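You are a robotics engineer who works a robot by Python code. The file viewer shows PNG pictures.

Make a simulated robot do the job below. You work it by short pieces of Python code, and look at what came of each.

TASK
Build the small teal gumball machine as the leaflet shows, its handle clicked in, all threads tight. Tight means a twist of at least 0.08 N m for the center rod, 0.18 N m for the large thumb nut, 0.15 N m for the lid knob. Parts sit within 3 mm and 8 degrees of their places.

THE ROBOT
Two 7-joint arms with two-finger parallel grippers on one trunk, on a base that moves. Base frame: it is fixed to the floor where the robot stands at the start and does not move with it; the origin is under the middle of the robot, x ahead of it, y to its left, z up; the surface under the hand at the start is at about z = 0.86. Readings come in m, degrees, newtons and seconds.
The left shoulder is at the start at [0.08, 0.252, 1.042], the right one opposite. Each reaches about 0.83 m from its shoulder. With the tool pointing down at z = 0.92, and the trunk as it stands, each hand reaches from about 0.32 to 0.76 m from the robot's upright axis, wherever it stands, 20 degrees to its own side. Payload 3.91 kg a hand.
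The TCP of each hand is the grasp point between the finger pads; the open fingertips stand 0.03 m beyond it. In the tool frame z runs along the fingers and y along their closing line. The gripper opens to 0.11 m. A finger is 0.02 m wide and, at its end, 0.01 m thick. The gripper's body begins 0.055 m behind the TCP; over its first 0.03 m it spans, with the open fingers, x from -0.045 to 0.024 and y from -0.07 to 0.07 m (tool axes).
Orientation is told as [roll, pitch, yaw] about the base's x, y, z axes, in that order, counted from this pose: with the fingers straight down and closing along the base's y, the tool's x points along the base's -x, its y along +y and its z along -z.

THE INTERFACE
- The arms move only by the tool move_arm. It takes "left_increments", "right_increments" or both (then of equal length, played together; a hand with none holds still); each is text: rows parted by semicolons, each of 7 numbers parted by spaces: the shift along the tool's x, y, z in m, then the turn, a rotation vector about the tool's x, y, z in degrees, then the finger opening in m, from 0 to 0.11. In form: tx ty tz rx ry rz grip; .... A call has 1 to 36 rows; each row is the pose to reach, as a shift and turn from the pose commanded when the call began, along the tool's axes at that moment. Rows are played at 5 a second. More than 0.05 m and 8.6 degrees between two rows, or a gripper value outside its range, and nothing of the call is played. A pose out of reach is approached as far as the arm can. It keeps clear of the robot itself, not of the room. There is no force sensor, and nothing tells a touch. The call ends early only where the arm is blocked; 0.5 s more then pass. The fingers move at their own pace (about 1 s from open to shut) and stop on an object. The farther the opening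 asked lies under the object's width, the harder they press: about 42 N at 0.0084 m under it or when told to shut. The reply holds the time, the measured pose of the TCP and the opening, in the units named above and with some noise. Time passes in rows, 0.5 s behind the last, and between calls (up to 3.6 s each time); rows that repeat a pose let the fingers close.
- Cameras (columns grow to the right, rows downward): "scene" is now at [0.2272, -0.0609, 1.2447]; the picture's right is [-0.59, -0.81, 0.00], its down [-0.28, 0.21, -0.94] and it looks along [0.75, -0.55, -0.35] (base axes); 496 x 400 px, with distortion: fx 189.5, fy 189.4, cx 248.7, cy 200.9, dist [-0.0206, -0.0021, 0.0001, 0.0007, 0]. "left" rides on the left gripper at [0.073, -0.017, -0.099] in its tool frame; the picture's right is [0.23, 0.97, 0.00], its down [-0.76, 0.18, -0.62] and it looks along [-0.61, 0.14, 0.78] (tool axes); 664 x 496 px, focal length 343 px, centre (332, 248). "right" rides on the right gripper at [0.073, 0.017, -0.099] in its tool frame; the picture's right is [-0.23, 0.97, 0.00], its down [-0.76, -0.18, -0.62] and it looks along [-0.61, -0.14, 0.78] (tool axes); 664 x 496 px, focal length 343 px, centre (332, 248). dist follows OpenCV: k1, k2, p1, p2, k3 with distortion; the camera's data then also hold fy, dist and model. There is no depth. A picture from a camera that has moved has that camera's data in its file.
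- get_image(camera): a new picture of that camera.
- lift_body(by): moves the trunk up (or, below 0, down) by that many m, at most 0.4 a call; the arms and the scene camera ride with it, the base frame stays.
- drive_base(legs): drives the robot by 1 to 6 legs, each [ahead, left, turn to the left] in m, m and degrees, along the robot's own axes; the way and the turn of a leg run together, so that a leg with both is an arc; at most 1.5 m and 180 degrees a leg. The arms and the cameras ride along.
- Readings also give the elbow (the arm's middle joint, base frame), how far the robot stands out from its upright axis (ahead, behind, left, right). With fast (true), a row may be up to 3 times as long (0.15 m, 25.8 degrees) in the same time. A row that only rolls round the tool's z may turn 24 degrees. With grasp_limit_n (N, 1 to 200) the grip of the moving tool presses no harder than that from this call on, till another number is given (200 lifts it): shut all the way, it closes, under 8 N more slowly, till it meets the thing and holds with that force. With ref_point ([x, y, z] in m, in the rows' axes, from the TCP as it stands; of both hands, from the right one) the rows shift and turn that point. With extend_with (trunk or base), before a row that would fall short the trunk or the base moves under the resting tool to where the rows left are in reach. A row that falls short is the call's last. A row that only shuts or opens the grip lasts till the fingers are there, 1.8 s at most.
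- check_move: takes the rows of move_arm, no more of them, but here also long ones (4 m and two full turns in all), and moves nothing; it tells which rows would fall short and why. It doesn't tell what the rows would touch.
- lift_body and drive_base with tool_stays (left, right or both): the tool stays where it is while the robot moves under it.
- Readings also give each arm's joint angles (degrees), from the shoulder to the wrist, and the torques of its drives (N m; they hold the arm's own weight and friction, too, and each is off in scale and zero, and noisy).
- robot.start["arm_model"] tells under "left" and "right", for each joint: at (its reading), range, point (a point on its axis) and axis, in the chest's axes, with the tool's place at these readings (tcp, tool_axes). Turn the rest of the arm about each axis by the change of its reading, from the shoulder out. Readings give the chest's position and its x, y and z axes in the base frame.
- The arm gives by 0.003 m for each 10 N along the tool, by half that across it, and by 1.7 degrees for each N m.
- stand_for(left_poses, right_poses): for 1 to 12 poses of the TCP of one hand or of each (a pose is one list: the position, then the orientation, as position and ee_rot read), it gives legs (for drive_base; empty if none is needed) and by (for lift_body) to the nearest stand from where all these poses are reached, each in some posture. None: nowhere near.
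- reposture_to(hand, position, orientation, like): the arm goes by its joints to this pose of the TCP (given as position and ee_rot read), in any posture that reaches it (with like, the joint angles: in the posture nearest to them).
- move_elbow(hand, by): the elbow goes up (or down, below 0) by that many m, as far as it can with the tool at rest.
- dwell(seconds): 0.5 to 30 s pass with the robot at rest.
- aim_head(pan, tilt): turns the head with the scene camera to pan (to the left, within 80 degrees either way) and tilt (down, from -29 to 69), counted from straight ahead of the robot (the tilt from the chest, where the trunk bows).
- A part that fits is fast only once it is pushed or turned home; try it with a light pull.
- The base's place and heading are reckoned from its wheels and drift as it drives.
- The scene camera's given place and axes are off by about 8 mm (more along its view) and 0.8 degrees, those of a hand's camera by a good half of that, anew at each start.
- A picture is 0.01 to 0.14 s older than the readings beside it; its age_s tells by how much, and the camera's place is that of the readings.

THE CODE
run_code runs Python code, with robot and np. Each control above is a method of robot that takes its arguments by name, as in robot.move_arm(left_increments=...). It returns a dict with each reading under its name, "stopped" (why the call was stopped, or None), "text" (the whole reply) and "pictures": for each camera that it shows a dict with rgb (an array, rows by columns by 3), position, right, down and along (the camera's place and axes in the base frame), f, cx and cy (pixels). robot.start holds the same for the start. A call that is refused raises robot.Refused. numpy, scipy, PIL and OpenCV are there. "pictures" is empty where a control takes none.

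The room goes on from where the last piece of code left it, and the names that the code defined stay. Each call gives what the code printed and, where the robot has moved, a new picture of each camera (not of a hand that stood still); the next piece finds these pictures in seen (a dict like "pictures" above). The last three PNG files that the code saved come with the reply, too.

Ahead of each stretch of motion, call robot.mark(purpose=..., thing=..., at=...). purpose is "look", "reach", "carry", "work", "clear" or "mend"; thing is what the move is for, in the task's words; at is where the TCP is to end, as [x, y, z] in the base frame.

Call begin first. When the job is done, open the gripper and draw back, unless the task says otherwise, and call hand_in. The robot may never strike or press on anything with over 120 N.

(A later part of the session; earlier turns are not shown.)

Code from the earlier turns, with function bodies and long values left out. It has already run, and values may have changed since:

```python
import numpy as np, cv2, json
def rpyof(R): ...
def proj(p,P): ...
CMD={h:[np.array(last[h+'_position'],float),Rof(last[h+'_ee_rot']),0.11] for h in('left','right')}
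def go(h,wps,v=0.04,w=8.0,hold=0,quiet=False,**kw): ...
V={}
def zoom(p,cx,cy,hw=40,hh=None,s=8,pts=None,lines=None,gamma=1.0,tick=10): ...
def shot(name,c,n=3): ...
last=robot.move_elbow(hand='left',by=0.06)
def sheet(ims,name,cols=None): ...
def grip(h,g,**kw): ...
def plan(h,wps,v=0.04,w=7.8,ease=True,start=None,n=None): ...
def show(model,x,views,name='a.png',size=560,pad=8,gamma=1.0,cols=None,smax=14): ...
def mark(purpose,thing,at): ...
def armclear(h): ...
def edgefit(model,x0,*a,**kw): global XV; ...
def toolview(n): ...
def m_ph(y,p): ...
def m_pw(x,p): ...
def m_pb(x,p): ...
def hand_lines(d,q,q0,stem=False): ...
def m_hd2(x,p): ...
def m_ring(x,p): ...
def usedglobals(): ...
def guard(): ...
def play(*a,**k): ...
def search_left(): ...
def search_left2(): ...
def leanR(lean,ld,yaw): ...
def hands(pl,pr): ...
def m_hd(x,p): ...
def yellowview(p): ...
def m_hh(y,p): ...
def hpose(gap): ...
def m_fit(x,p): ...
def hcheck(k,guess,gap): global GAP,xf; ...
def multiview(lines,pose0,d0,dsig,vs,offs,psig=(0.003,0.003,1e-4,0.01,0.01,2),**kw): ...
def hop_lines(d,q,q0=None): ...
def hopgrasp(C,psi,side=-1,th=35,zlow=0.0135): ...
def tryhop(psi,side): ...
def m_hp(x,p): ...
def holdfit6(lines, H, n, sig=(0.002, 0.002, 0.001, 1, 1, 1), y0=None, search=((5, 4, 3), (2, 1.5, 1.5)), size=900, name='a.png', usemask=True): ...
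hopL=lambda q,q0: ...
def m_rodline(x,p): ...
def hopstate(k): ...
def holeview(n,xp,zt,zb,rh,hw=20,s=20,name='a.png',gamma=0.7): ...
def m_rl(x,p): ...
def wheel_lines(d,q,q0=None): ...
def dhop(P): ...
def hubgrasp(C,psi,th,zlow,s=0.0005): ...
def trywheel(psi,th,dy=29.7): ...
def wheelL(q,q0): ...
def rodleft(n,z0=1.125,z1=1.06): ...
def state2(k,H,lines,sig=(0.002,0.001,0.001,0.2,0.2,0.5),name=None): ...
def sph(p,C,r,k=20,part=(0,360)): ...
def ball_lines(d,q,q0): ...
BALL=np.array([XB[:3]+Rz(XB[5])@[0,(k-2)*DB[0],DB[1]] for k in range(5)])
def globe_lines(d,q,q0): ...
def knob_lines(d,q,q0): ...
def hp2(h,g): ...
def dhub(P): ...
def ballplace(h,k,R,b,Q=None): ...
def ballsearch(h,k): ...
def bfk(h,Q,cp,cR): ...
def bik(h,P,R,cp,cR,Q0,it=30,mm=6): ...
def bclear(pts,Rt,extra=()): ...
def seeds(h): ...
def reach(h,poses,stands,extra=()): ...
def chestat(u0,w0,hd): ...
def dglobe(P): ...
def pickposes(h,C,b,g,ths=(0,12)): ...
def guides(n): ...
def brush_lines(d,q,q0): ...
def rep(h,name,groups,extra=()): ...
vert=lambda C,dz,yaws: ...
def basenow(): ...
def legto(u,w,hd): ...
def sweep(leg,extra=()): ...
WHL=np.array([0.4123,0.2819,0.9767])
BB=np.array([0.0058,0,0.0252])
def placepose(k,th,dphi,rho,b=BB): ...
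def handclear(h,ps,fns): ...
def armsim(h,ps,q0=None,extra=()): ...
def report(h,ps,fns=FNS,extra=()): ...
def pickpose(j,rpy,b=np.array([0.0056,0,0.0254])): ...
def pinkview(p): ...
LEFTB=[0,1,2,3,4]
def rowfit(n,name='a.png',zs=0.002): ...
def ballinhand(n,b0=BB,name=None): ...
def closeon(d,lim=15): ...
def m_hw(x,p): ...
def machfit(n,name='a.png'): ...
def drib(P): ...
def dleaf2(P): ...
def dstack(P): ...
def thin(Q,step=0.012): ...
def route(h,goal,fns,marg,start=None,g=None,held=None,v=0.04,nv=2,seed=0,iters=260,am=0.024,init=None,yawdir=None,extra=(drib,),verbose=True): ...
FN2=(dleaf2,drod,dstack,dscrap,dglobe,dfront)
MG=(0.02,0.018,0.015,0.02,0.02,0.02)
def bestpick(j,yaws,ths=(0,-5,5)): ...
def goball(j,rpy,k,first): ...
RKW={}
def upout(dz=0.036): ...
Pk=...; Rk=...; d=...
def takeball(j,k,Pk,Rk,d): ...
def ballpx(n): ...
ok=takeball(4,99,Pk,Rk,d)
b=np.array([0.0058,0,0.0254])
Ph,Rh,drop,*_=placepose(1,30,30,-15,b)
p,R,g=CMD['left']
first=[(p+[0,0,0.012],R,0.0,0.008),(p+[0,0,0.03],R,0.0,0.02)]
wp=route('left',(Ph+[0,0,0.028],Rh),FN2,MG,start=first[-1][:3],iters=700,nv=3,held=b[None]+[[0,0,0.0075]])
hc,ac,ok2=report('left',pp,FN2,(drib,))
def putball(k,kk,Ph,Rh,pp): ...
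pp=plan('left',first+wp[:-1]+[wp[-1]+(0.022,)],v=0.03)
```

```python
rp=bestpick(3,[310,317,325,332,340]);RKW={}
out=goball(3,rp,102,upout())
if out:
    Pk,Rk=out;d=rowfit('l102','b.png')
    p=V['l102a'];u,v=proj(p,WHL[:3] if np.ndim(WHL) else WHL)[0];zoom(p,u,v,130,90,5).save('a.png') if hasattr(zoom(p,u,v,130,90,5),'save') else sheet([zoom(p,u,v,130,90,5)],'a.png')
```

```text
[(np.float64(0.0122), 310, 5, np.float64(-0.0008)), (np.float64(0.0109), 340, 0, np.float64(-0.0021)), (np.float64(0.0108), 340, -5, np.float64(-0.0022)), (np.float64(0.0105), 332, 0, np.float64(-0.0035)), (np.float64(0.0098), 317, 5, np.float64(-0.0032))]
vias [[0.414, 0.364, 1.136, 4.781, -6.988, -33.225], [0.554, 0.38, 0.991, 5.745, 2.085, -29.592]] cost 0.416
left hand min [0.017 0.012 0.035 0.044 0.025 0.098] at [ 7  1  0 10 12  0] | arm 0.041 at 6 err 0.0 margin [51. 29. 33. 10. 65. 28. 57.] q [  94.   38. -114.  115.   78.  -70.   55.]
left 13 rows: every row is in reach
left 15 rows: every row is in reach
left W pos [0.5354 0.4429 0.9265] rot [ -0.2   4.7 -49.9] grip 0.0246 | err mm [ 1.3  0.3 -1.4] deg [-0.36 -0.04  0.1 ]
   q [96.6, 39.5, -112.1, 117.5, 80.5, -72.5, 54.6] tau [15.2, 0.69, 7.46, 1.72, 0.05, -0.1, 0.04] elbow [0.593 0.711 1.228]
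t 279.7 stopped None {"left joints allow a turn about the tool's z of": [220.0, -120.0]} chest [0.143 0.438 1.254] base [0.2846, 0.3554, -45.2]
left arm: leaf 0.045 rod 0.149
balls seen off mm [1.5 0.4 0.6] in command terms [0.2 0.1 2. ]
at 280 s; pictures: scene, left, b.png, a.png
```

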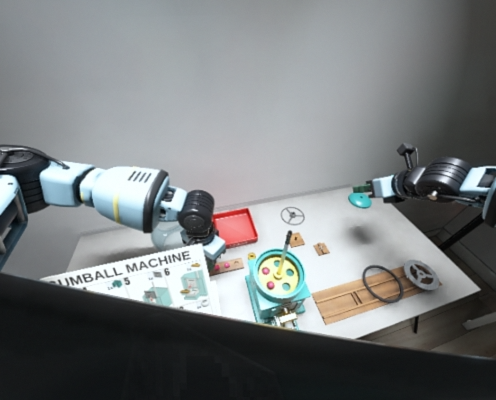

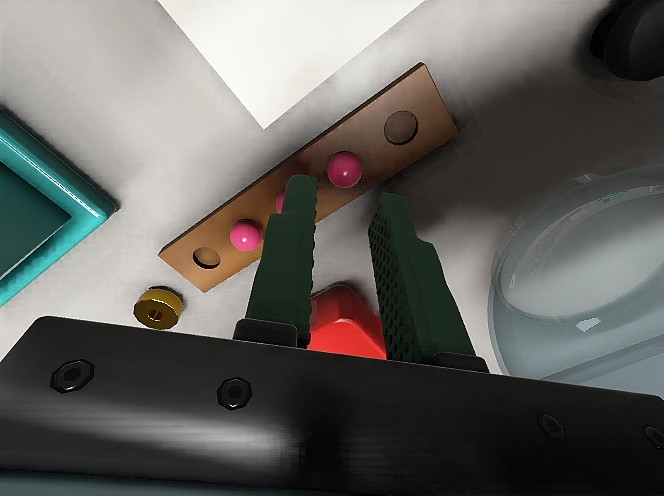

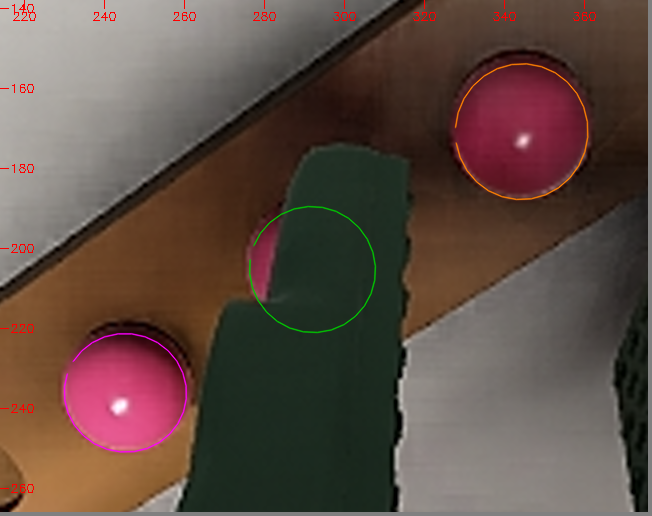

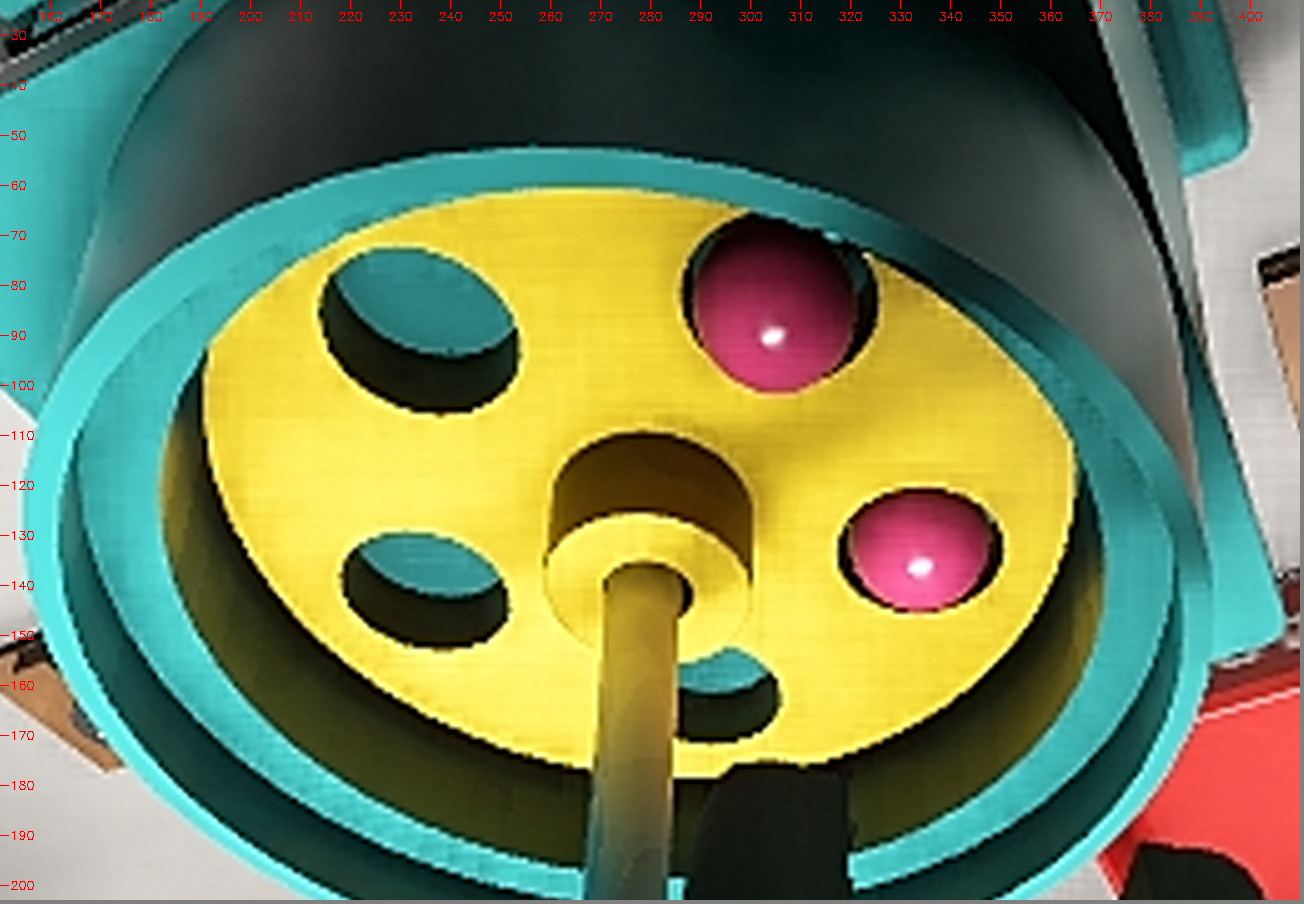

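```python
print(BB)
for y in (270,280,290,295,300,305,310):
    for th in (-5,0,5,10):
        P,R=pickpose(3,(0,th,y));c=handclear('left',[(P,R,0.024)],FN2)[0];F=hp2('left',0.025)['finger']@R.T+P
        nb=np.linalg.norm(F-BALL[2],axis=1).min()-0.0075
        print(y,th,c.round(3),round(nb,4))
```

```text
[0.0058 0.     0.0252]
270 -5 [0.025 0.13  0.066 0.035 0.023 0.135] 0.011
270 0 [0.025 0.121 0.056 0.033 0.028 0.13 ] 0.011
270 5 [0.027 0.11  0.046 0.032 0.033 0.124] 0.0109
270 10 [0.031 0.099 0.036 0.031 0.038 0.118] 0.0106
280 -5 [0.024 0.124 0.056 0.037 0.022 0.135] 0.0077
280 0 [0.026 0.117 0.046 0.035 0.025 0.132] 0.0077
280 5 [0.03  0.108 0.036 0.033 0.029 0.129] 0.0076
280 10 [0.036 0.1   0.027 0.032 0.032 0.126] 0.0073
290 -5 [0.013 0.122 0.049 0.04  0.024 0.139] 0.0048
290 0 [0.016 0.117 0.04  0.038 0.025 0.138] 0.0049
290 5 [0.021 0.111 0.033 0.036 0.027 0.137] 0.0048
290 10 [0.03  0.106 0.028 0.035 0.029 0.137] 0.0045
295 -5 [0.006 0.123 0.047 0.042 0.026 0.142] 0.0037
295 0 [0.009 0.119 0.04  0.04  0.026 0.142] 0.0038
295 5 [0.017 0.114 0.035 0.038 0.027 0.142] 0.0037
295 10 [0.03  0.111 0.033 0.037 0.028 0.142] 0.0034
300 -5 [0.    0.124 0.046 0.044 0.027 0.146] 0.0024
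300 0 [0.005 0.121 0.042 0.043 0.027 0.146] 0.0025
300 5 [0.018 0.119 0.039 0.041 0.027 0.145] 0.0023
300 10 [0.032 0.117 0.039 0.039 0.028 0.145] 0.0022
305 -5 [0.001 0.126 0.048 0.046 0.027 0.147] 0.0011
305 0 [0.007 0.125 0.045 0.045 0.027 0.147] 0.0012
305 5 [0.02  0.124 0.044 0.043 0.027 0.147] 0.0011
305 10 [0.033 0.124 0.044 0.041 0.027 0.147] 0.0009
310 -5 [0.    0.129 0.05  0.048 0.027 0.148] -0.0007
310 0 [0.007 0.129 0.049 0.047 0.026 0.148] -0.0006
310 5 [0.02  0.129 0.049 0.045 0.025 0.148] -0.0008
310 10 [0.034 0.129 0.049 0.043 0.024 0.148] -0.0009
at 280 s; pictures: none, as the robot has not moved
```

```python
Pk,Rk=pickpose(3,(0,7,292))
Pt=Pk+d*0.8
pp=plan('left',[(Pt+[0,0,0.012],Rk,0.025,0.012),(Pt+[0,0,0.006],Rk,0.025,0.008),(Pt,Rk,0.025,0.004)])
hc,ac,ok=report('left',pp,FN2,(drib,))
if ok and hc.min()>0.01:
    play(left=pp,quiet=True);shot('l103','left');d2=rowfit('l103','b.png',0.0008);e=Pk+d2-CMD['left'][0];print('to go mm',(e*1e3).round(1))
```

```text
left hand min [0.023 0.11  0.032 0.036 0.028 0.139] at [5 3 5 5 5 5] | arm 0.043 at 5 err 0.0 margin [ 73.  59.  32.  27.  83.  42. 121.] q [  95.   36. -115.  114.   79.  -72.   38.]
left 6 rows: every row is in reach
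balls seen off mm [ 0.7  0.7 -0.1] in command terms [-0.2  1.9 -0.2]
to go mm [-0.3  1.8 -1.7]
at 281 s; pictures: scene, left, b.png
```

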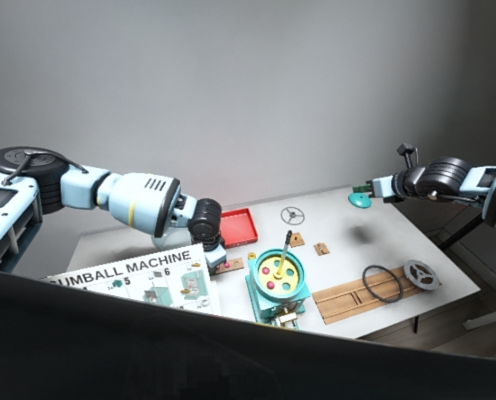

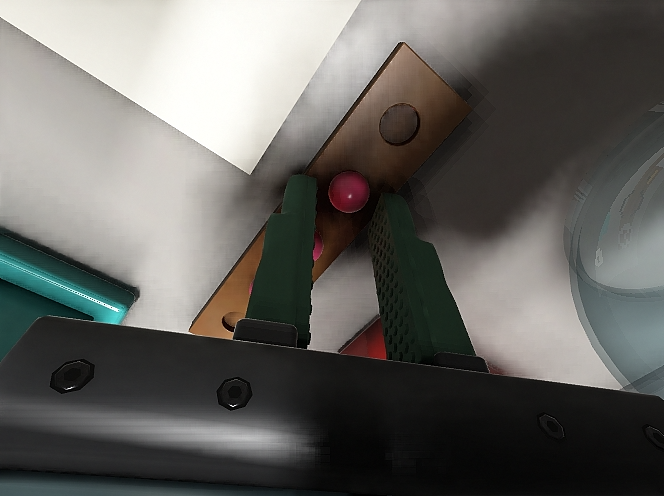

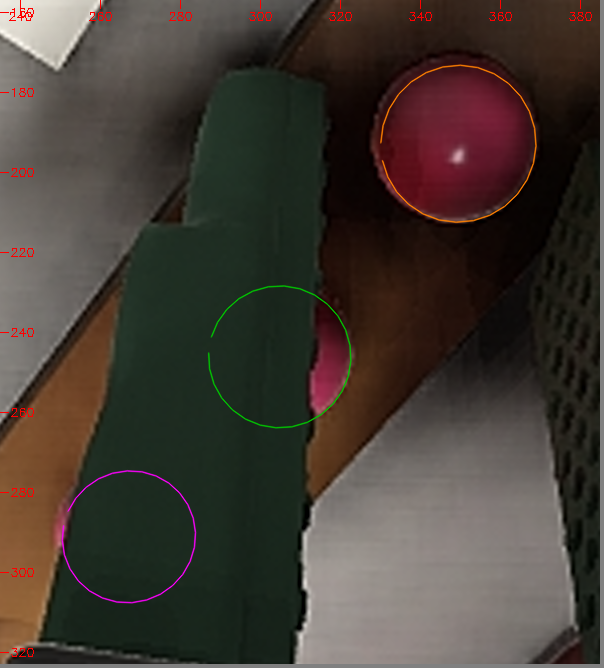

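```python
for n in sorted([k for k in V if k.startswith('l9') or k.startswith('l10')],key=lambda s:(len(s.rstrip('ab')),s)):
    try:print(n,ballpx(n))
    except Exception as ex:print(n,'x')
p=V['l103'];tp,tR=p.get('ttool',p['tool'])[:2];print((BALL[3]+[0.0007,0.0007,-0.0001]-tp)@tR)
print(proj(p,tp+tR@np.array([0.0056,0,0.0254])))
sheet([zoom(V[n],345,205,45,45,7,gamma=0.6) for n in ('l103',[k for k in V if k.startswith('l9') and k.endswith('b')][-1])],'a.png')
```

```text
l9 None
l10 None
l90 None
l91 None
l92 None
l93 (np.float64(341.3), np.float64(165.8), 39)
l94 (np.float64(354.2), np.float64(195.7), 983)
l95 (np.float64(350.6), np.float64(195.4), 858)
l96 (np.float64(348.0), np.float64(198.6), 1000)
l97 (np.float64(347.0), np.float64(202.0), 793)
l98 (np.float64(340.5), np.float64(180.2), 398)
l98a None
l99 (np.float64(345.2), np.float64(195.9), 1047)
l99b (np.float64(345.4), np.float64(199.1), 997)
l100 (np.float64(349.0), np.float64(204.2), 916)
l100b (np.float64(347.6), np.float64(206.1), 801)
l101 (np.float64(365.4), np.float64(207.1), 192)
l102 (np.float64(343.9), np.float64(174.1), 619)
l102a None
l103 (np.float64(349.2), np.float64(191.3), 1105)
[0.0072 0.0005 0.0273]
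[[347.4087 198.6925]]
at 281 s; pictures: a.png
```

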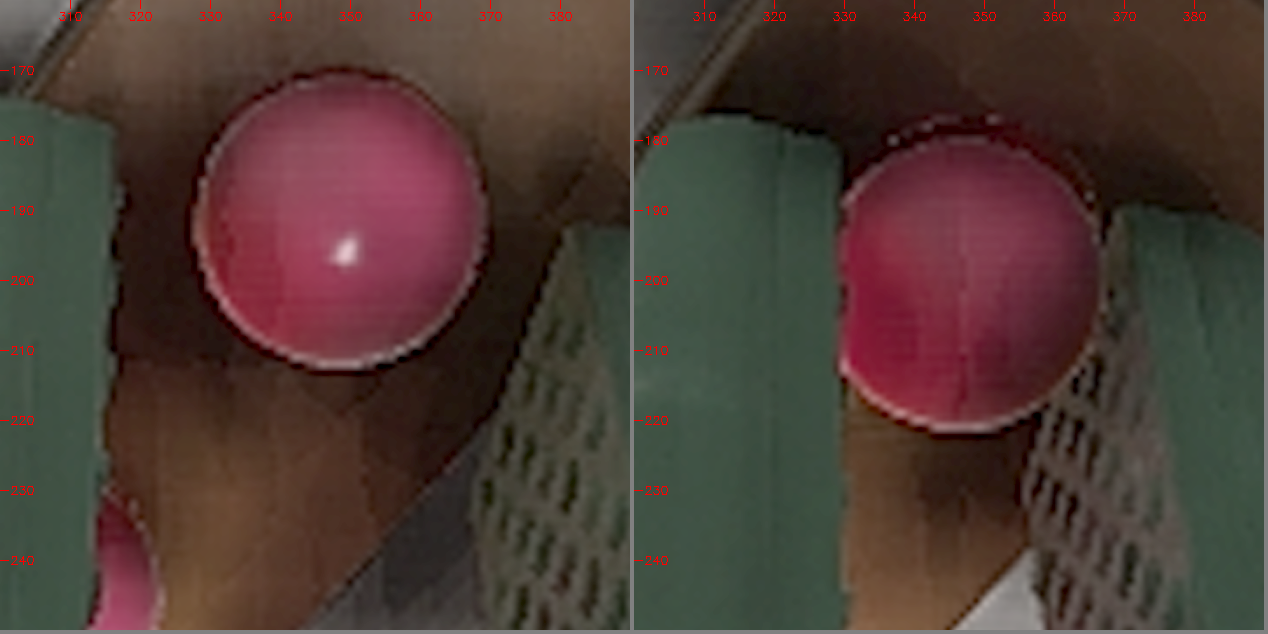

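```python
ok=closeon(0.9*e);shot('l103b','left',2);print(ballpx('l103b'))
if ok:LEFTB.remove(3)
b=np.array([0.0058,0,0.0254])
for a in ((30,-30,15),(30,-30,0),(28,-20,10),(30,-15,0),(30,-45,15),(30,30,-15),(27,0,0)):
    o=placepose(2,*a,b);print(a,o[0].round(4),rpyof(o[1]).round(1),np.round(o[2:],4))
Ph,Rh,*_=placepose(2,30,-30,15,b);p,R,g=CMD['left']
first=[(p+[0,0,.012],R,0.0,.008),(p+[0,0,.03],R,0.0,.02)]
wp=route('left',(Ph+[0,0,0.028],Rh),FN2,MG,start=first[-1][:3],iters=700,nv=3,held=b[None]+[[0,0,0.0075]])
pp=plan('left',first+wp[:-1]+[wp[-1]+(0.022,)],v=0.03);print(len(pp));report('left',pp,FN2,(drib,));report('left',pp+[(Ph,Rh,0.0)],FN2,(drib,))
```

```text
grip 0.0148
(np.float64(347.9), np.float64(192.7), 1094)
(30, -30, 15) [0.3761 0.2769 1.0222] [ -8.5 -28.9   3.3] [0.0132 0.0192 0.0884 0.0085]
(30, -30, 0) [0.3759 0.2754 1.0287] [ -0.  -30.  -13.9] [0.0196 0.0179 0.1003 0.0058]
(28, -20, 10) [0.3766 0.275  1.0215] [ -5.3 -27.5   7.4] [0.0122 0.0174 0.0938 0.0097]
(30, -15, 0) [0.3757 0.2734 1.0247] [ -0.  -30.    1.1] [0.0156 0.0209 0.1024 0.0089]
(30, -45, 15) [0.3772 0.2787 1.0312] [ -8.5 -28.9 -11.7] [0.0222 0.016  0.0882 0.0053]
(30, 30, -15) [0.379  0.2669 1.0222] [  8.5 -28.9  28.9] [0.0132 0.0192 0.1295 0.0085]
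(27, 0, 0) [0.3773 0.2718 1.021 ] [ -0.  -27.   16.1] [0.0115 0.0171 0.1059 0.0128]
vias [[0.557, 0.405, 1.043, -6.797, -0.315, -57.145], [0.463, 0.355, 1.117, -15.854, -5.782, -37.886], [0.376, 0.32, 1.093, -18.441, -20.407, -6.376]] cost 0.462
19
left hand min [0.018 0.008 0.007 0.04  0.028 0.069] at [12 18 18  0  0 18] | arm 0.041 at 2 err 0.0 margin [53. 15. 32.  4. 66. 25. 14.] q [ 115.   -8. -106.  123.   75.  -90.  158.]
left 19 rows: every row is in reach
left hand min [0.018 0.008 0.    0.04  0.028 0.043] at [12 18 19  0  0 19] | arm 0.032 at 19 err 0.0 margin [53. 14. 32.  4. 66. 25. 13.] q [ 113.   -9. -110.  122.   71.  -89.  159.]
left 20 rows: every row is in reach
at 283 s; pictures: scene, left
```

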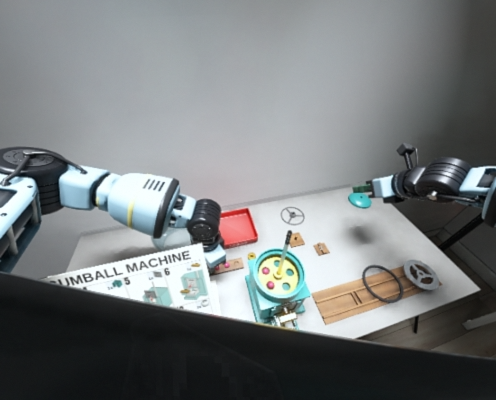

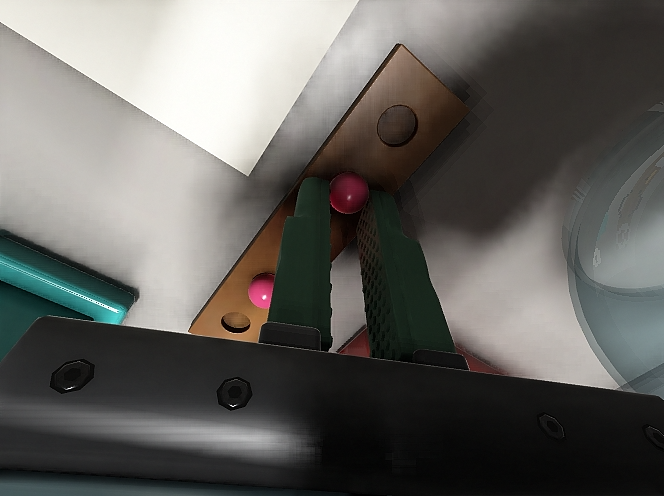

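```python
b=np.array([0.0068,0,0.0266]);Ph,Rh,*o=placepose(2,30,-28,14,b);print(Ph,o)
wp=route('left',(Ph+[0,0,0.028],Rh),FN2,MG,start=first[-1][:3],iters=500,nv=3,held=b[None]+[[0,0,0.0075]],init=[np.r_[w_[0],rpyof(w_[1])] for w_ in wp[:3]])
pp=plan('left',first+wp[:-1]+[wp[-1]+(0.02,)],v=0.03);hc,ac,ok=report('left',pp,FN2,(drib,))
if ok and hc.min()>0.006 and ac>0.02:
    e=putball(2,104,Ph,Rh,pp)
```

```text
[0.3763 0.2767 1.0221] [np.float64(0.011537139438705157), np.float64(0.019257739209947028), np.float64(0.08929941036739464), np.float64(0.008485340658739817)]
vias [[0.543, 0.404, 1.04, -11.074, 3.652, -59.029], [0.47, 0.357, 1.114, -13.913, -6.592, -35.697], [0.375, 0.32, 1.087, -22.079, -24.445, -8.113]] cost 0.49
left hand min [0.014 0.008 0.007 0.04  0.028 0.069] at [11 18 18  0  0 18] | arm 0.041 at 2 err 0.0 margin [54. 15. 32.  1. 63. 22. 15.] q [ 113.   -8. -105.  122.   75.  -93.  157.]
left 19 rows: every row is in reach
left W pos [0.3784 0.2766 1.0496] rot [ -8.2 -29.1   4.3] grip 0.0148 | err mm [ 2.1 -0.2 -0.5] deg [-0.21 -0.09  0.01]
   q [112.7, -7.5, -104.3, 121.7, 74.2, -93.2, 157.1] tau [12.69, 3.16, 7.27, -0.23, -0.39, -0.31, -0.01] elbow [0.521 0.454 1.321]
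t 287.2 stopped None {"left joints allow a turn about the tool's z of": [230.0, -20.0]} chest [0.141 0.437 1.256] base [0.2846, 0.3554, -45.2]
ball px (np.float64(350.7), np.float64(201.0), 602)
left arm: leaf 0.094 rod 0.045
machine seen off mm [0.9 2.2 0.2] yaw 1.1 in command terms [-1.2  2.3  0.7]
machine seen off mm [1.8 1.1 0.3] yaw 0.8 in command terms [-2.   2.3  0.9]
to go mm [-1.   0.5  0.4]
at 289 s; pictures: scene, left, b.png, a.png
```

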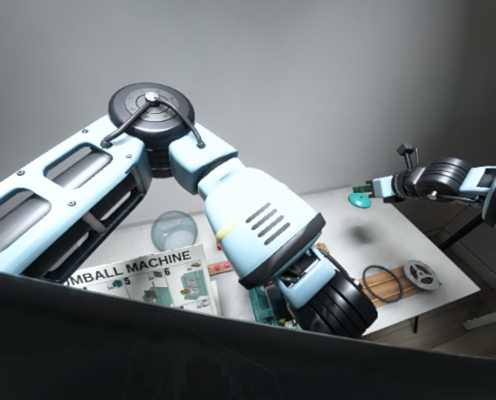

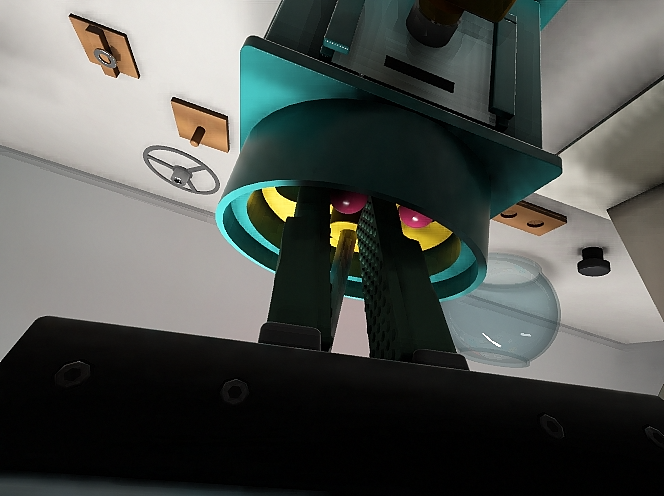

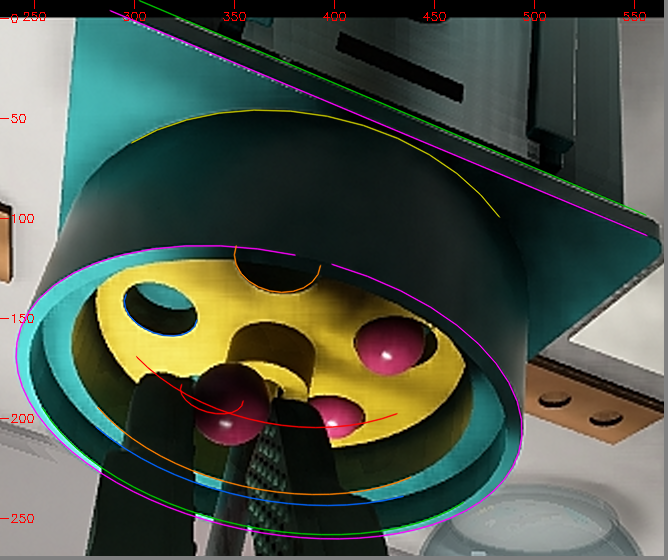

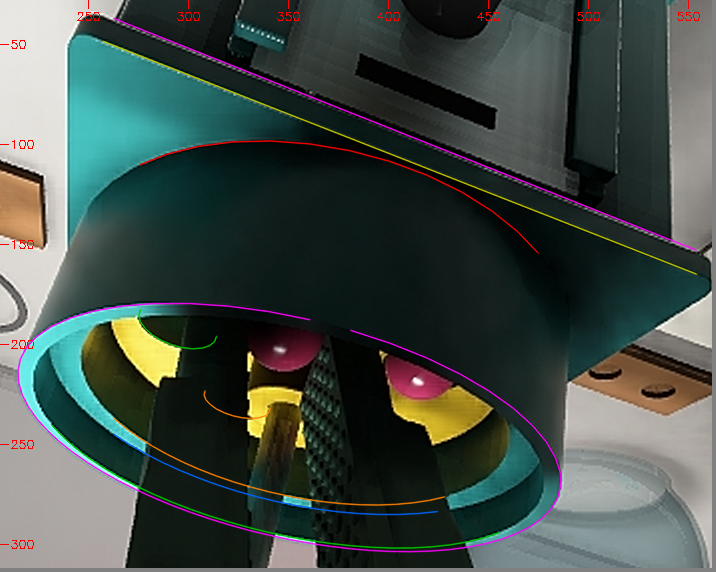

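```python
mark('clear','gumball',CMD['left'][0]+[0,0,0.036]);grip('left',0.0205,quiet=True);FILLED=[0,1,2]
for j in (1,2):
  for y in range(130,281,15):
    P,R=pickpose(j,(0,0,y));c=handclear('left',[(P,R,0.024)],FN2)[0];F=hp2('left',0.025)['finger']@R.T+P
    nb=np.linalg.norm(F-BALL[3-j],axis=1).min()-0.008
    nut=np.linalg.norm((F-[0.5275,0.309,0.87]),axis=1).min()-0.013
    print(j,y,c.round(3),round(nb,4),round(nut,3))
for k,A in ((4,[(27,0,0),(30,30,-15),(30,-30,15),(28,20,-10)]),(3,[(27,0,0),(30,30,-15),(28,20,-10),(30,-30,15)])):
  for a in A:
    o=placepose(k,*a,np.array([0.0058,0,0.0254]));print(k,a,o[0].round(4),rpyof(o[1]).round(1),np.round(o[2:],4))
```

```text
1 130 [0.029 0.089 0.011 0.033 0.063 0.108] -0.0011 0.05
1 145 [0.029 0.086 0.009 0.038 0.063 0.098] -0.0059 0.045
1 160 [0.029 0.074 0.003 0.044 0.063 0.098] -0.0026 0.042
1 175 [0.029 0.07  0.    0.052 0.067 0.107] -0.0011 0.041
1 190 [0.029 0.077 0.01  0.047 0.058 0.121] -0.0018 0.04
1 205 [0.03  0.088 0.017 0.04  0.056 0.126] 0.0018 0.038
1 220 [0.031 0.088 0.02  0.035 0.057 0.119] 0.0077 0.039
1 235 [0.032 0.088 0.019 0.031 0.06  0.105] 0.0128 0.041
1 250 [0.034 0.083 0.013 0.029 0.07  0.097] 0.0164 0.046
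1 265 [0.035 0.071 0.003 0.029 0.078 0.099] 0.0198 0.051
1 280 [0.036 0.071 0.    0.026 0.067 0.11 ] 0.0178 0.05
2 130 [0.022 0.109 0.03  0.038 0.044 0.128] 0.01 0.078
2 145 [0.021 0.111 0.033 0.045 0.042 0.117] 0.0042 0.073
2 160 [0.021 0.101 0.03  0.051 0.044 0.112] -0.0008 0.07
2 175 [0.021 0.093 0.021 0.054 0.045 0.116] -0.0013 0.069
2 190 [0.021 0.095 0.016 0.047 0.039 0.128] -0.0018 0.068
2 205 [0.022 0.106 0.03  0.04  0.041 0.14 ] -0.004 0.066
2 220 [0.023 0.11  0.04  0.035 0.04  0.139] -0.0033 0.066
2 235 [0.024 0.11  0.043 0.031 0.047 0.126] 0.0016 0.07
2 250 [0.026 0.111 0.04  0.029 0.059 0.115] 0.0054 0.076
2 265 [0.027 0.097 0.031 0.029 0.053 0.112] 0.01 0.081
2 280 [0.028 0.092 0.017 0.026 0.044 0.118] 0.0072 0.079
4 (27, 0, 0) [0.4466 0.2695 1.021 ] [  0.  -27.  160.1] [0.0115 0.0179 0.0981 0.0133]
4 (30, 30, -15) [0.4481 0.2745 1.0222] [  8.5 -28.9 172.9] [0.0132 0.02   0.0769 0.0093]
4 (30, -30, 15) [0.4445 0.2647 1.0222] [ -8.5 -28.9 147.3] [0.0132 0.0198 0.1177 0.0091]
4 (28, 20, -10) [0.4475 0.2727 1.0215] [  5.3 -27.5 168.8] [0.0122 0.0182 0.0853 0.0105]
3 (27, 0, 0) [0.4111 0.2455 1.019 ] [  0.  -27.   88.1] [0.0095 0.0174 0.1692 0.0128]
3 (30, 30, -15) [0.4163 0.2456 1.0222] [  8.5 -28.9 100.9] [0.0132 0.0196 0.1601 0.0089]
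3 (28, 20, -10) [0.4144 0.2456 1.0215] [  5.3 -27.5  96.8] [0.0122 0.0178 0.1637 0.0102]
3 (30, -30, 15) [0.4059 0.2459 1.0222] [ -8.5 -28.9  75.3] [0.0132 0.0194 0.1656 0.0086]
at 289 s; pictures: scene, left
```

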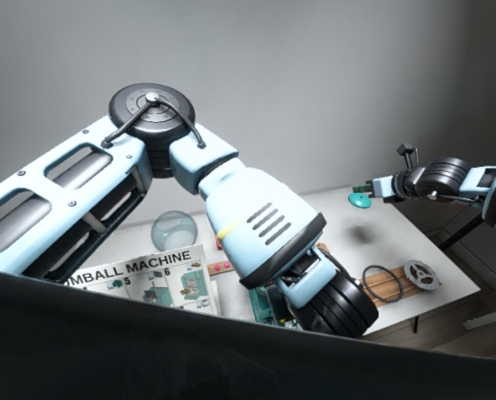

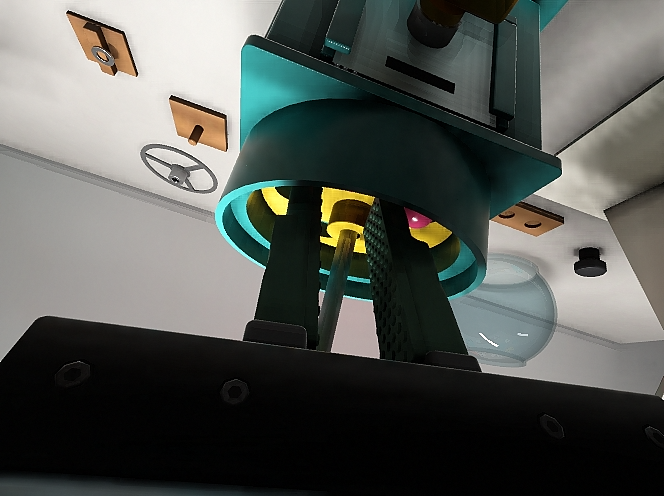

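```python
RKW={'yawdir':-1,'nv':3}
out=goball(1,(0,0,225),105,upout())
if out:
    Pk,Rk=out;d=rowfit('l105','b.png')
    p=V['l105a'];u,v=proj(p,WHL[:3])[0];sheet([zoom(p,u,v,110,80,4)],'a.png')
```

```text
vias [[0.374, 0.324, 1.075, 0.11, -25.895, -23.223], [0.418, 0.364, 1.073, -7.539, 2.074, -67.834], [0.47, 0.363, 1.052, -16.295, 2.14, -95.96]] cost 0.457
left hand min [0.016 0.012 0.02  0.033 0.057 0.082] at [ 8  0  0 20 20  0] | arm 0.033 at 20 err 0.0 margin [54. 18. 36.  8. 57. 23. 21.] q [  92.   30. -111.  112.   74.  -70.  -24.]
left 21 rows: every row is in reach
left 23 rows: every row is in reach
left W pos [0.5242 0.3841 0.9295] rot [   0.    -0.1 -134.9] grip 0.0246 | err mm [ 0.9 -0.5  1.1] deg [-0.07  0.07  0.09]
   q [94.3, 31.2, -108.4, 114.0, 77.1, -72.7, -24.4] tau [15.56, 0.48, 7.41, 1.53, -0.09, -0.13, 0.04] elbow [0.595 0.661 1.215]
t 294.6 stopped None {"left joints allow a turn about the tool's z of": [150.0, -200.0]} chest [0.142 0.438 1.255] base [0.2846, 0.3554, -45.2]
left arm: leaf 0.035 rod 0.099
balls seen off mm [1.  2.2 2.9] in command terms [0.2 2.8 1.8]
at 295 s; pictures: scene, left, b.png, a.png
```

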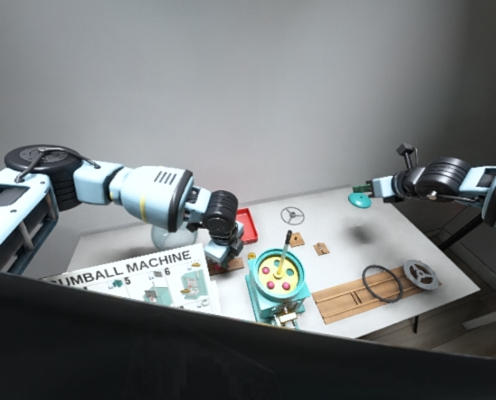

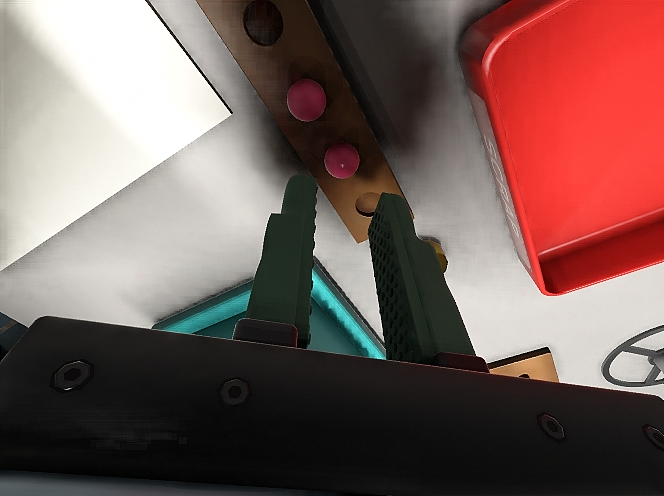

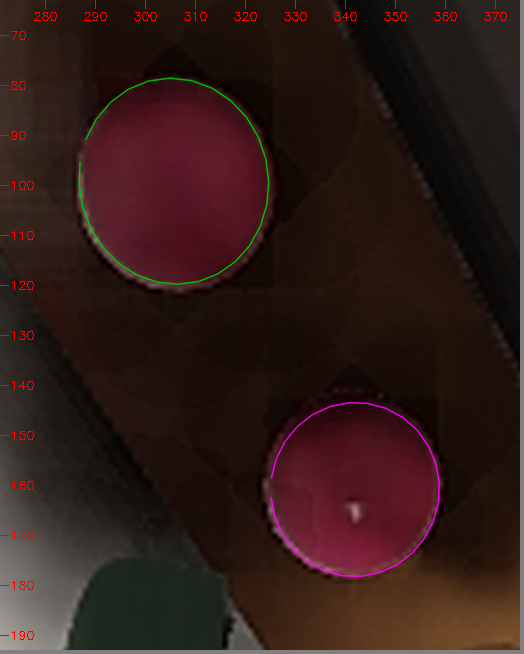

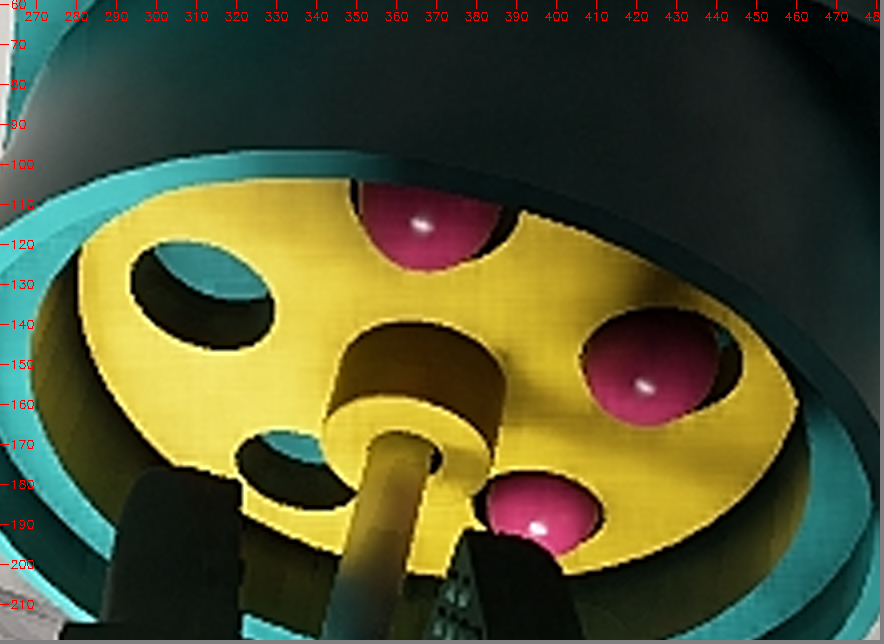

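```python
def rowfit(n,name='a.png',zs=0.0008,rb=0.0078):
    p=V[n];m=lambda x,p:[sph(p,BALL[j]+x,rb,28) for j in LEFTB]
    x=edgefit(m,np.zeros(3),[pinkview(p)],[0.002,0.002,zs],search=(8,6,4,3),verbose=False,usemask=False)
    x=edgefit(m,x,[p],[0.001,0.001,0.0003],search=(2,1.5,1.5),verbose=False,usemask=False)
    d=x-(p.get('ttool',p['tool'])[0]-CMD[p['cam']][0]);print('balls seen off mm',(x*1e3).round(1),'in command terms',(d*1e3).round(1))
    if name:show(m,x,[p],size=700,name=name,pad=15)
    return d
d=rowfit('l105',None);ok=takeball(1,106,Pk,Rk,d)
if ok:
    b=np.array([0.0058,0,0.0254]);Ph,Rh,*o=placepose(4,28,20,-10,b);p,R,g=CMD['left']
    first=[(p+[0,0,.012],R,0.0,.008),(p+[0,0,.03],R,0.0,.02)]
    wp=route('left',(Ph+[0,0,0.028],Rh),FN2,MG,start=first[-1][:3],iters=700,nv=3,held=b[None]+[[0,0,0.0075]])
    pp=plan('left',first+wp[:-1]+[wp[-1]+(0.02,)],v=0.03);print(len(pp));report('left',pp,FN2,(drib,));report('left',pp+[(Ph,Rh,0.0)],FN2,(drib,))
```

```text
balls seen off mm [ 0.2  1.  -1.1] in command terms [-0.7  1.5 -2.2]
balls seen off mm [ 1.3  0.3 -2.8] in command terms [-1.4  1.6 -3.5]
to go mm [-0.8  0.4 -1.7]
grip 0.0146
ball at px (np.float64(347.0), np.float64(196.3), 957)
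vias [[0.501, 0.338, 1.014, 0.473, -9.333, -156.045], [0.491, 0.321, 1.033, 3.276, -15.526, -168.068], [0.467, 0.297, 1.053, 2.549, -21.586, -176.709]] cost 0.246
12
left hand min [0.024 0.01  0.006 0.038 0.057 0.097] at [ 2 11  8  0  0 11] | arm 0.032 at 1 err 0.0 margin [71. 39. 37. 30. 51. 33. 85.] q [ 95.  16. -90.  96. 113. -82. -87.]
left 12 rows: every row is in reach
left hand min [0.024 0.01  0.    0.038 0.057 0.077] at [ 2 11 12  0  0 12] | arm 0.032 at 1 err 0.0 margin [71. 39. 37. 30. 51. 33. 84.] q [ 92.  16. -92.  95. 110. -80. -88.]
left 13 rows: every row is in reach
at 297 s; pictures: scene, left
```

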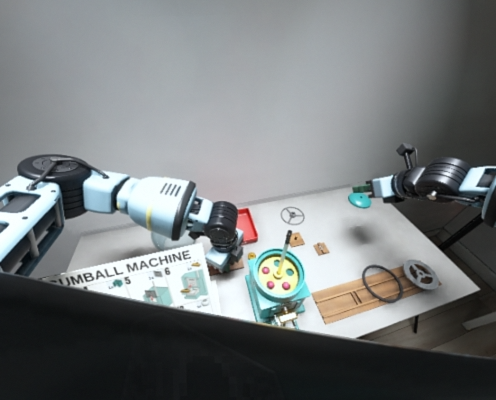

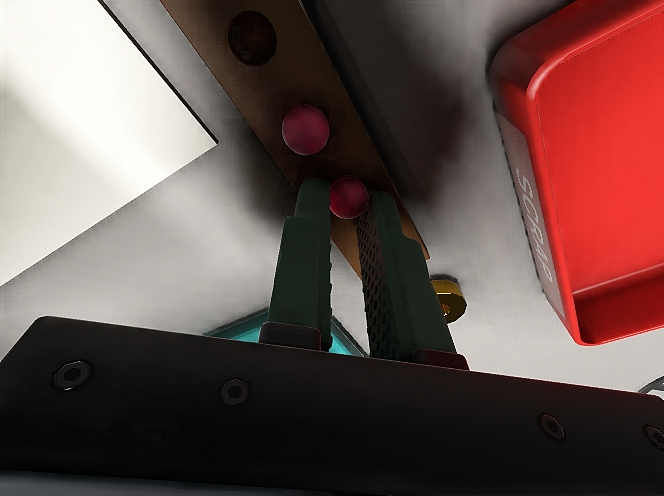

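```python
wp2=[(w_[0]+[0,0,dz],)+tuple(w_[1:]) for w_,dz in zip(wp,(0.008,0.012,0.008,0.0))]
pp=plan('left',first+wp2[:-1]+[wp2[-1]+(0.02,)],v=0.03);hc,ac,ok=report('left',pp,FN2,(drib,))
if ok and hc.min()>0.006 and ac>0.02:
    e=putball(4,107,Ph,Rh,pp)
```

```text
left hand min [0.023 0.01  0.006 0.038 0.057 0.097] at [ 2 12 12  0  0 12] | arm 0.032 at 1 err 0.0 margin [70. 39. 37. 30. 52. 33. 85.] q [ 95.  16. -90.  96. 112. -82. -87.]
left 13 rows: every row is in reach
left W pos [0.4504 0.2721 1.0505] rot [  5.8 -27.8 168.8] grip 0.0145 | err mm [ 2.9 -0.5  1. ] deg [-0.41  0.35  0.23]
   q [94.3, 16.3, -89.4, 96.3, 112.3, -82.1, -86.7] tau [16.96, 0.56, 8.45, 1.24, 0.4, 0.21, 0.08] elbow [0.587 0.576 1.223]
t 300.3 stopped None {"left joints allow a turn about the tool's z of": [90.0, -290.0]} chest [0.143 0.439 1.255] base [0.2846, 0.3554, -45.2]
ball px (np.float64(348.2), np.float64(201.9), 945)
left arm: leaf 0.039 rod 0.049
machine seen off mm [0.8 0.8 0.9] yaw -0.4 in command terms [-2.1  1.3 -0. ]
machine seen off mm [-0.2  0.4 -0.7] yaw 0.0 in command terms [-2.6  2.   0.2]
to go mm [-0.9  0.9  0.3]
at 302 s; pictures: scene, left, b.png, a.png
```

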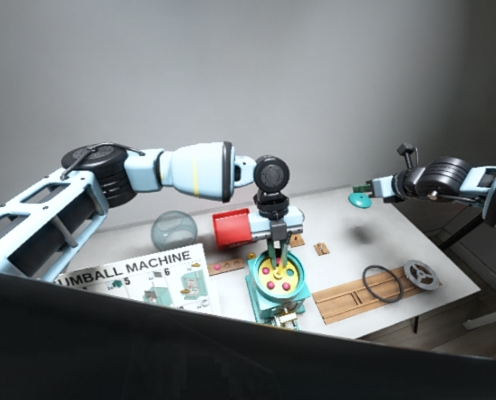

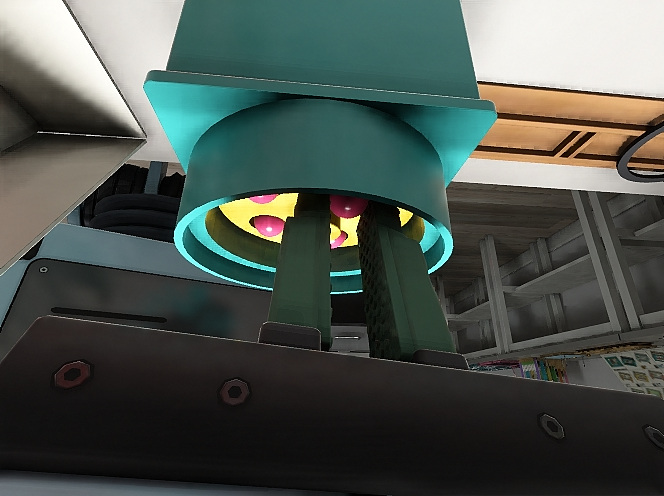

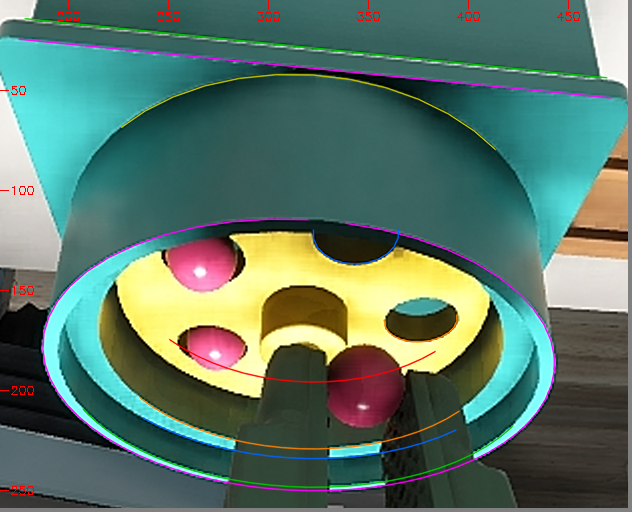

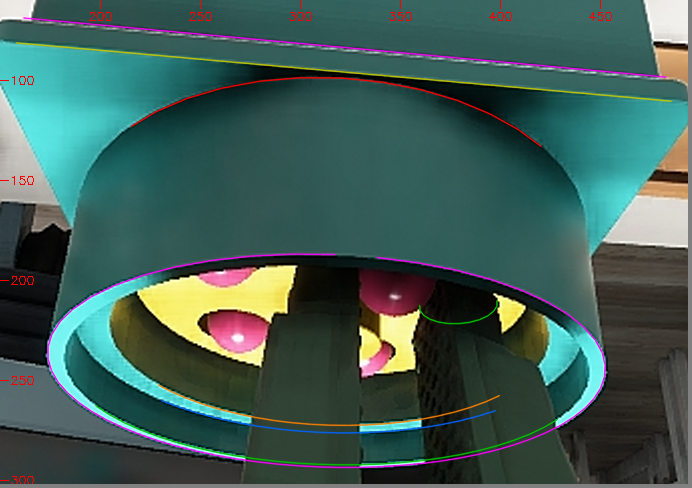

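```python
mark('clear','gumball',CMD['left'][0]+[0,0,0.036]);grip('left',0.0205,quiet=True);FILLED=[0,1,2,4]
RKW={'nv':2};rp=bestpick(2,[125,130,135,140,145])
out=goball(2,rp,108,upout(0.04))
if out:
    Pk,Rk=out;d=rowfit('l108','b.png',rb=0.0076)
    p=V['l108a'];u,v=proj(p,WHL[:3])[0];sheet([zoom(p,u,v,110,80,4)],'a.png')
```

```text
[(0.024, 145, -5, 1), (0.024, 140, -5, 1), (0.024, 135, -5, 1), (0.024, 130, -5, 1), (0.024, 125, -5, 1)]
vias [[0.495, 0.322, 1.048, 5.09, -21.817, 161.256], [0.513, 0.363, 0.996, 3.834, -14.107, 152.619]] cost 0.241
left hand min [0.029 0.021 0.013 0.044 0.04  0.111] at [6 0 3 7 7 0] | arm 0.024 at 7 err 0.0 margin [73. 41. 41. 28. 52. 30. 62.] q [  88.   36. -106.  113.   77.  -75. -110.]
left 8 rows: every row is in reach
left 10 rows: every row is in reach
Traceback (most recent call last):
  File "code213", line 3, in <module>
    out=goball(2,rp,108,upout(0.04))
  File "code198", line 13, in goball
    n=next(i for i,a in enumerate(pp) if a[0][2]>=first[-1][0][2]-0.002)+1
      ~~~~^^^^^^^^^^^^^^^^^^^^^^^^^^^^^^^^^^^^^^^^^^^^^^^^^^^^^^^^^^^^^^
StopIteration
at 302 s; pictures: scene, left
```

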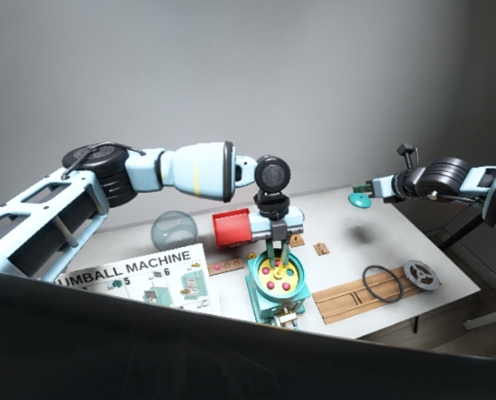

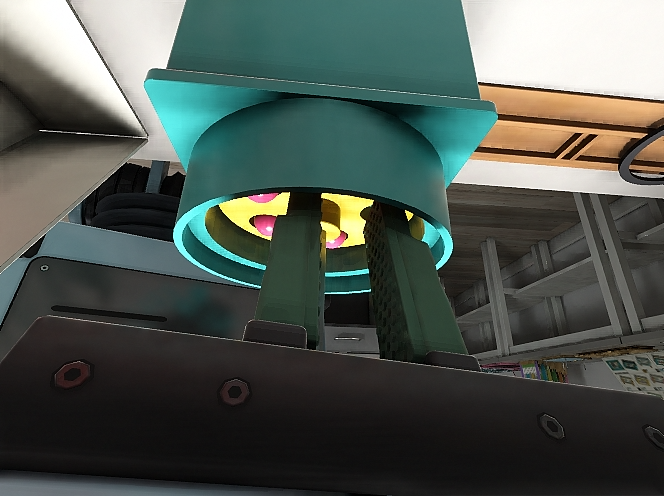

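```python
Pk,Rk=pickpose(2,(0,-5,135));first=upout(0.04)
wp=route('left',(Pk+[0,0,0.03],Rk),FN2,MG,start=first[-1][:3],g=0.025,iters=600,nv=2)
p,R,g=CMD['left'];up=[(p+[0,0,z],R,0.0205) for z in (0.005,0.016,0.032)]
pp=up+plan('left',[first[-1][:3]]+wp,v=0.035,start=up[-1])
hc,ac,ok=report('left',pp[3:]+[(Pk,Rk,0.024)],FN2,(drib,));print(np.array([a[0] for a in pp]).round(3))
if ok and hc.min()>0.008 and ac>0.018:
    mark('reach','gumball',Pk);play(left=pp);armclear('left');shot('l108','left');d=rowfit('l108','b.png',rb=0.0076)
```

```text
vias [[0.483, 0.324, 1.057, 3.25, -22.799, 161.718], [0.508, 0.377, 0.993, 2.685, -15.839, 148.068]] cost 0.248
left hand min [0.027 0.014 0.011 0.039 0.043 0.108] at [7 0 2 8 8 0] | arm 0.023 at 8 err 0.0 margin [73. 40. 41. 28. 51. 28. 52.] q [  87.   36. -106.  113.   76.  -76. -120.]
left 9 rows: every row is in reach
[[0.446 0.274 1.026]
 [0.446 0.274 1.037]
 [0.446 0.274 1.053]
 [0.451 0.281 1.061]
 [0.471 0.308 1.058]
 [0.487 0.332 1.046]
 [0.497 0.353 1.021]
 [0.506 0.374 0.997]
 [0.514 0.393 0.97 ]
 [0.522 0.412 0.942]
 [0.526 0.421 0.929]]
left W pos [0.5291 0.4209 0.9274] rot [  0.2  -5.  135.2] grip 0.025 | err mm [ 3.3 -0.1 -1.4] deg [-0.14  0.14  0.21]
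   q [90.5, 37.2, -104.0, 115.4, 79.1, -78.0, -119.8] tau [14.95, 0.86, 7.42, 1.45, -0.01, -0.18, 0.05] elbow [0.59  0.697 1.2  ]
t 305.1 stopped None {"left joints allow a turn about the tool's z of": [50.0, -300.0]} chest [0.143 0.439 1.255] base [0.2846, 0.3554, -45.2]
left arm: leaf 0.031 rod 0.130
balls seen off mm [ 0.2  1.9 -1.4] in command terms [-3.1  2.   0.1]
at 305 s; pictures: scene, left, b.png
```

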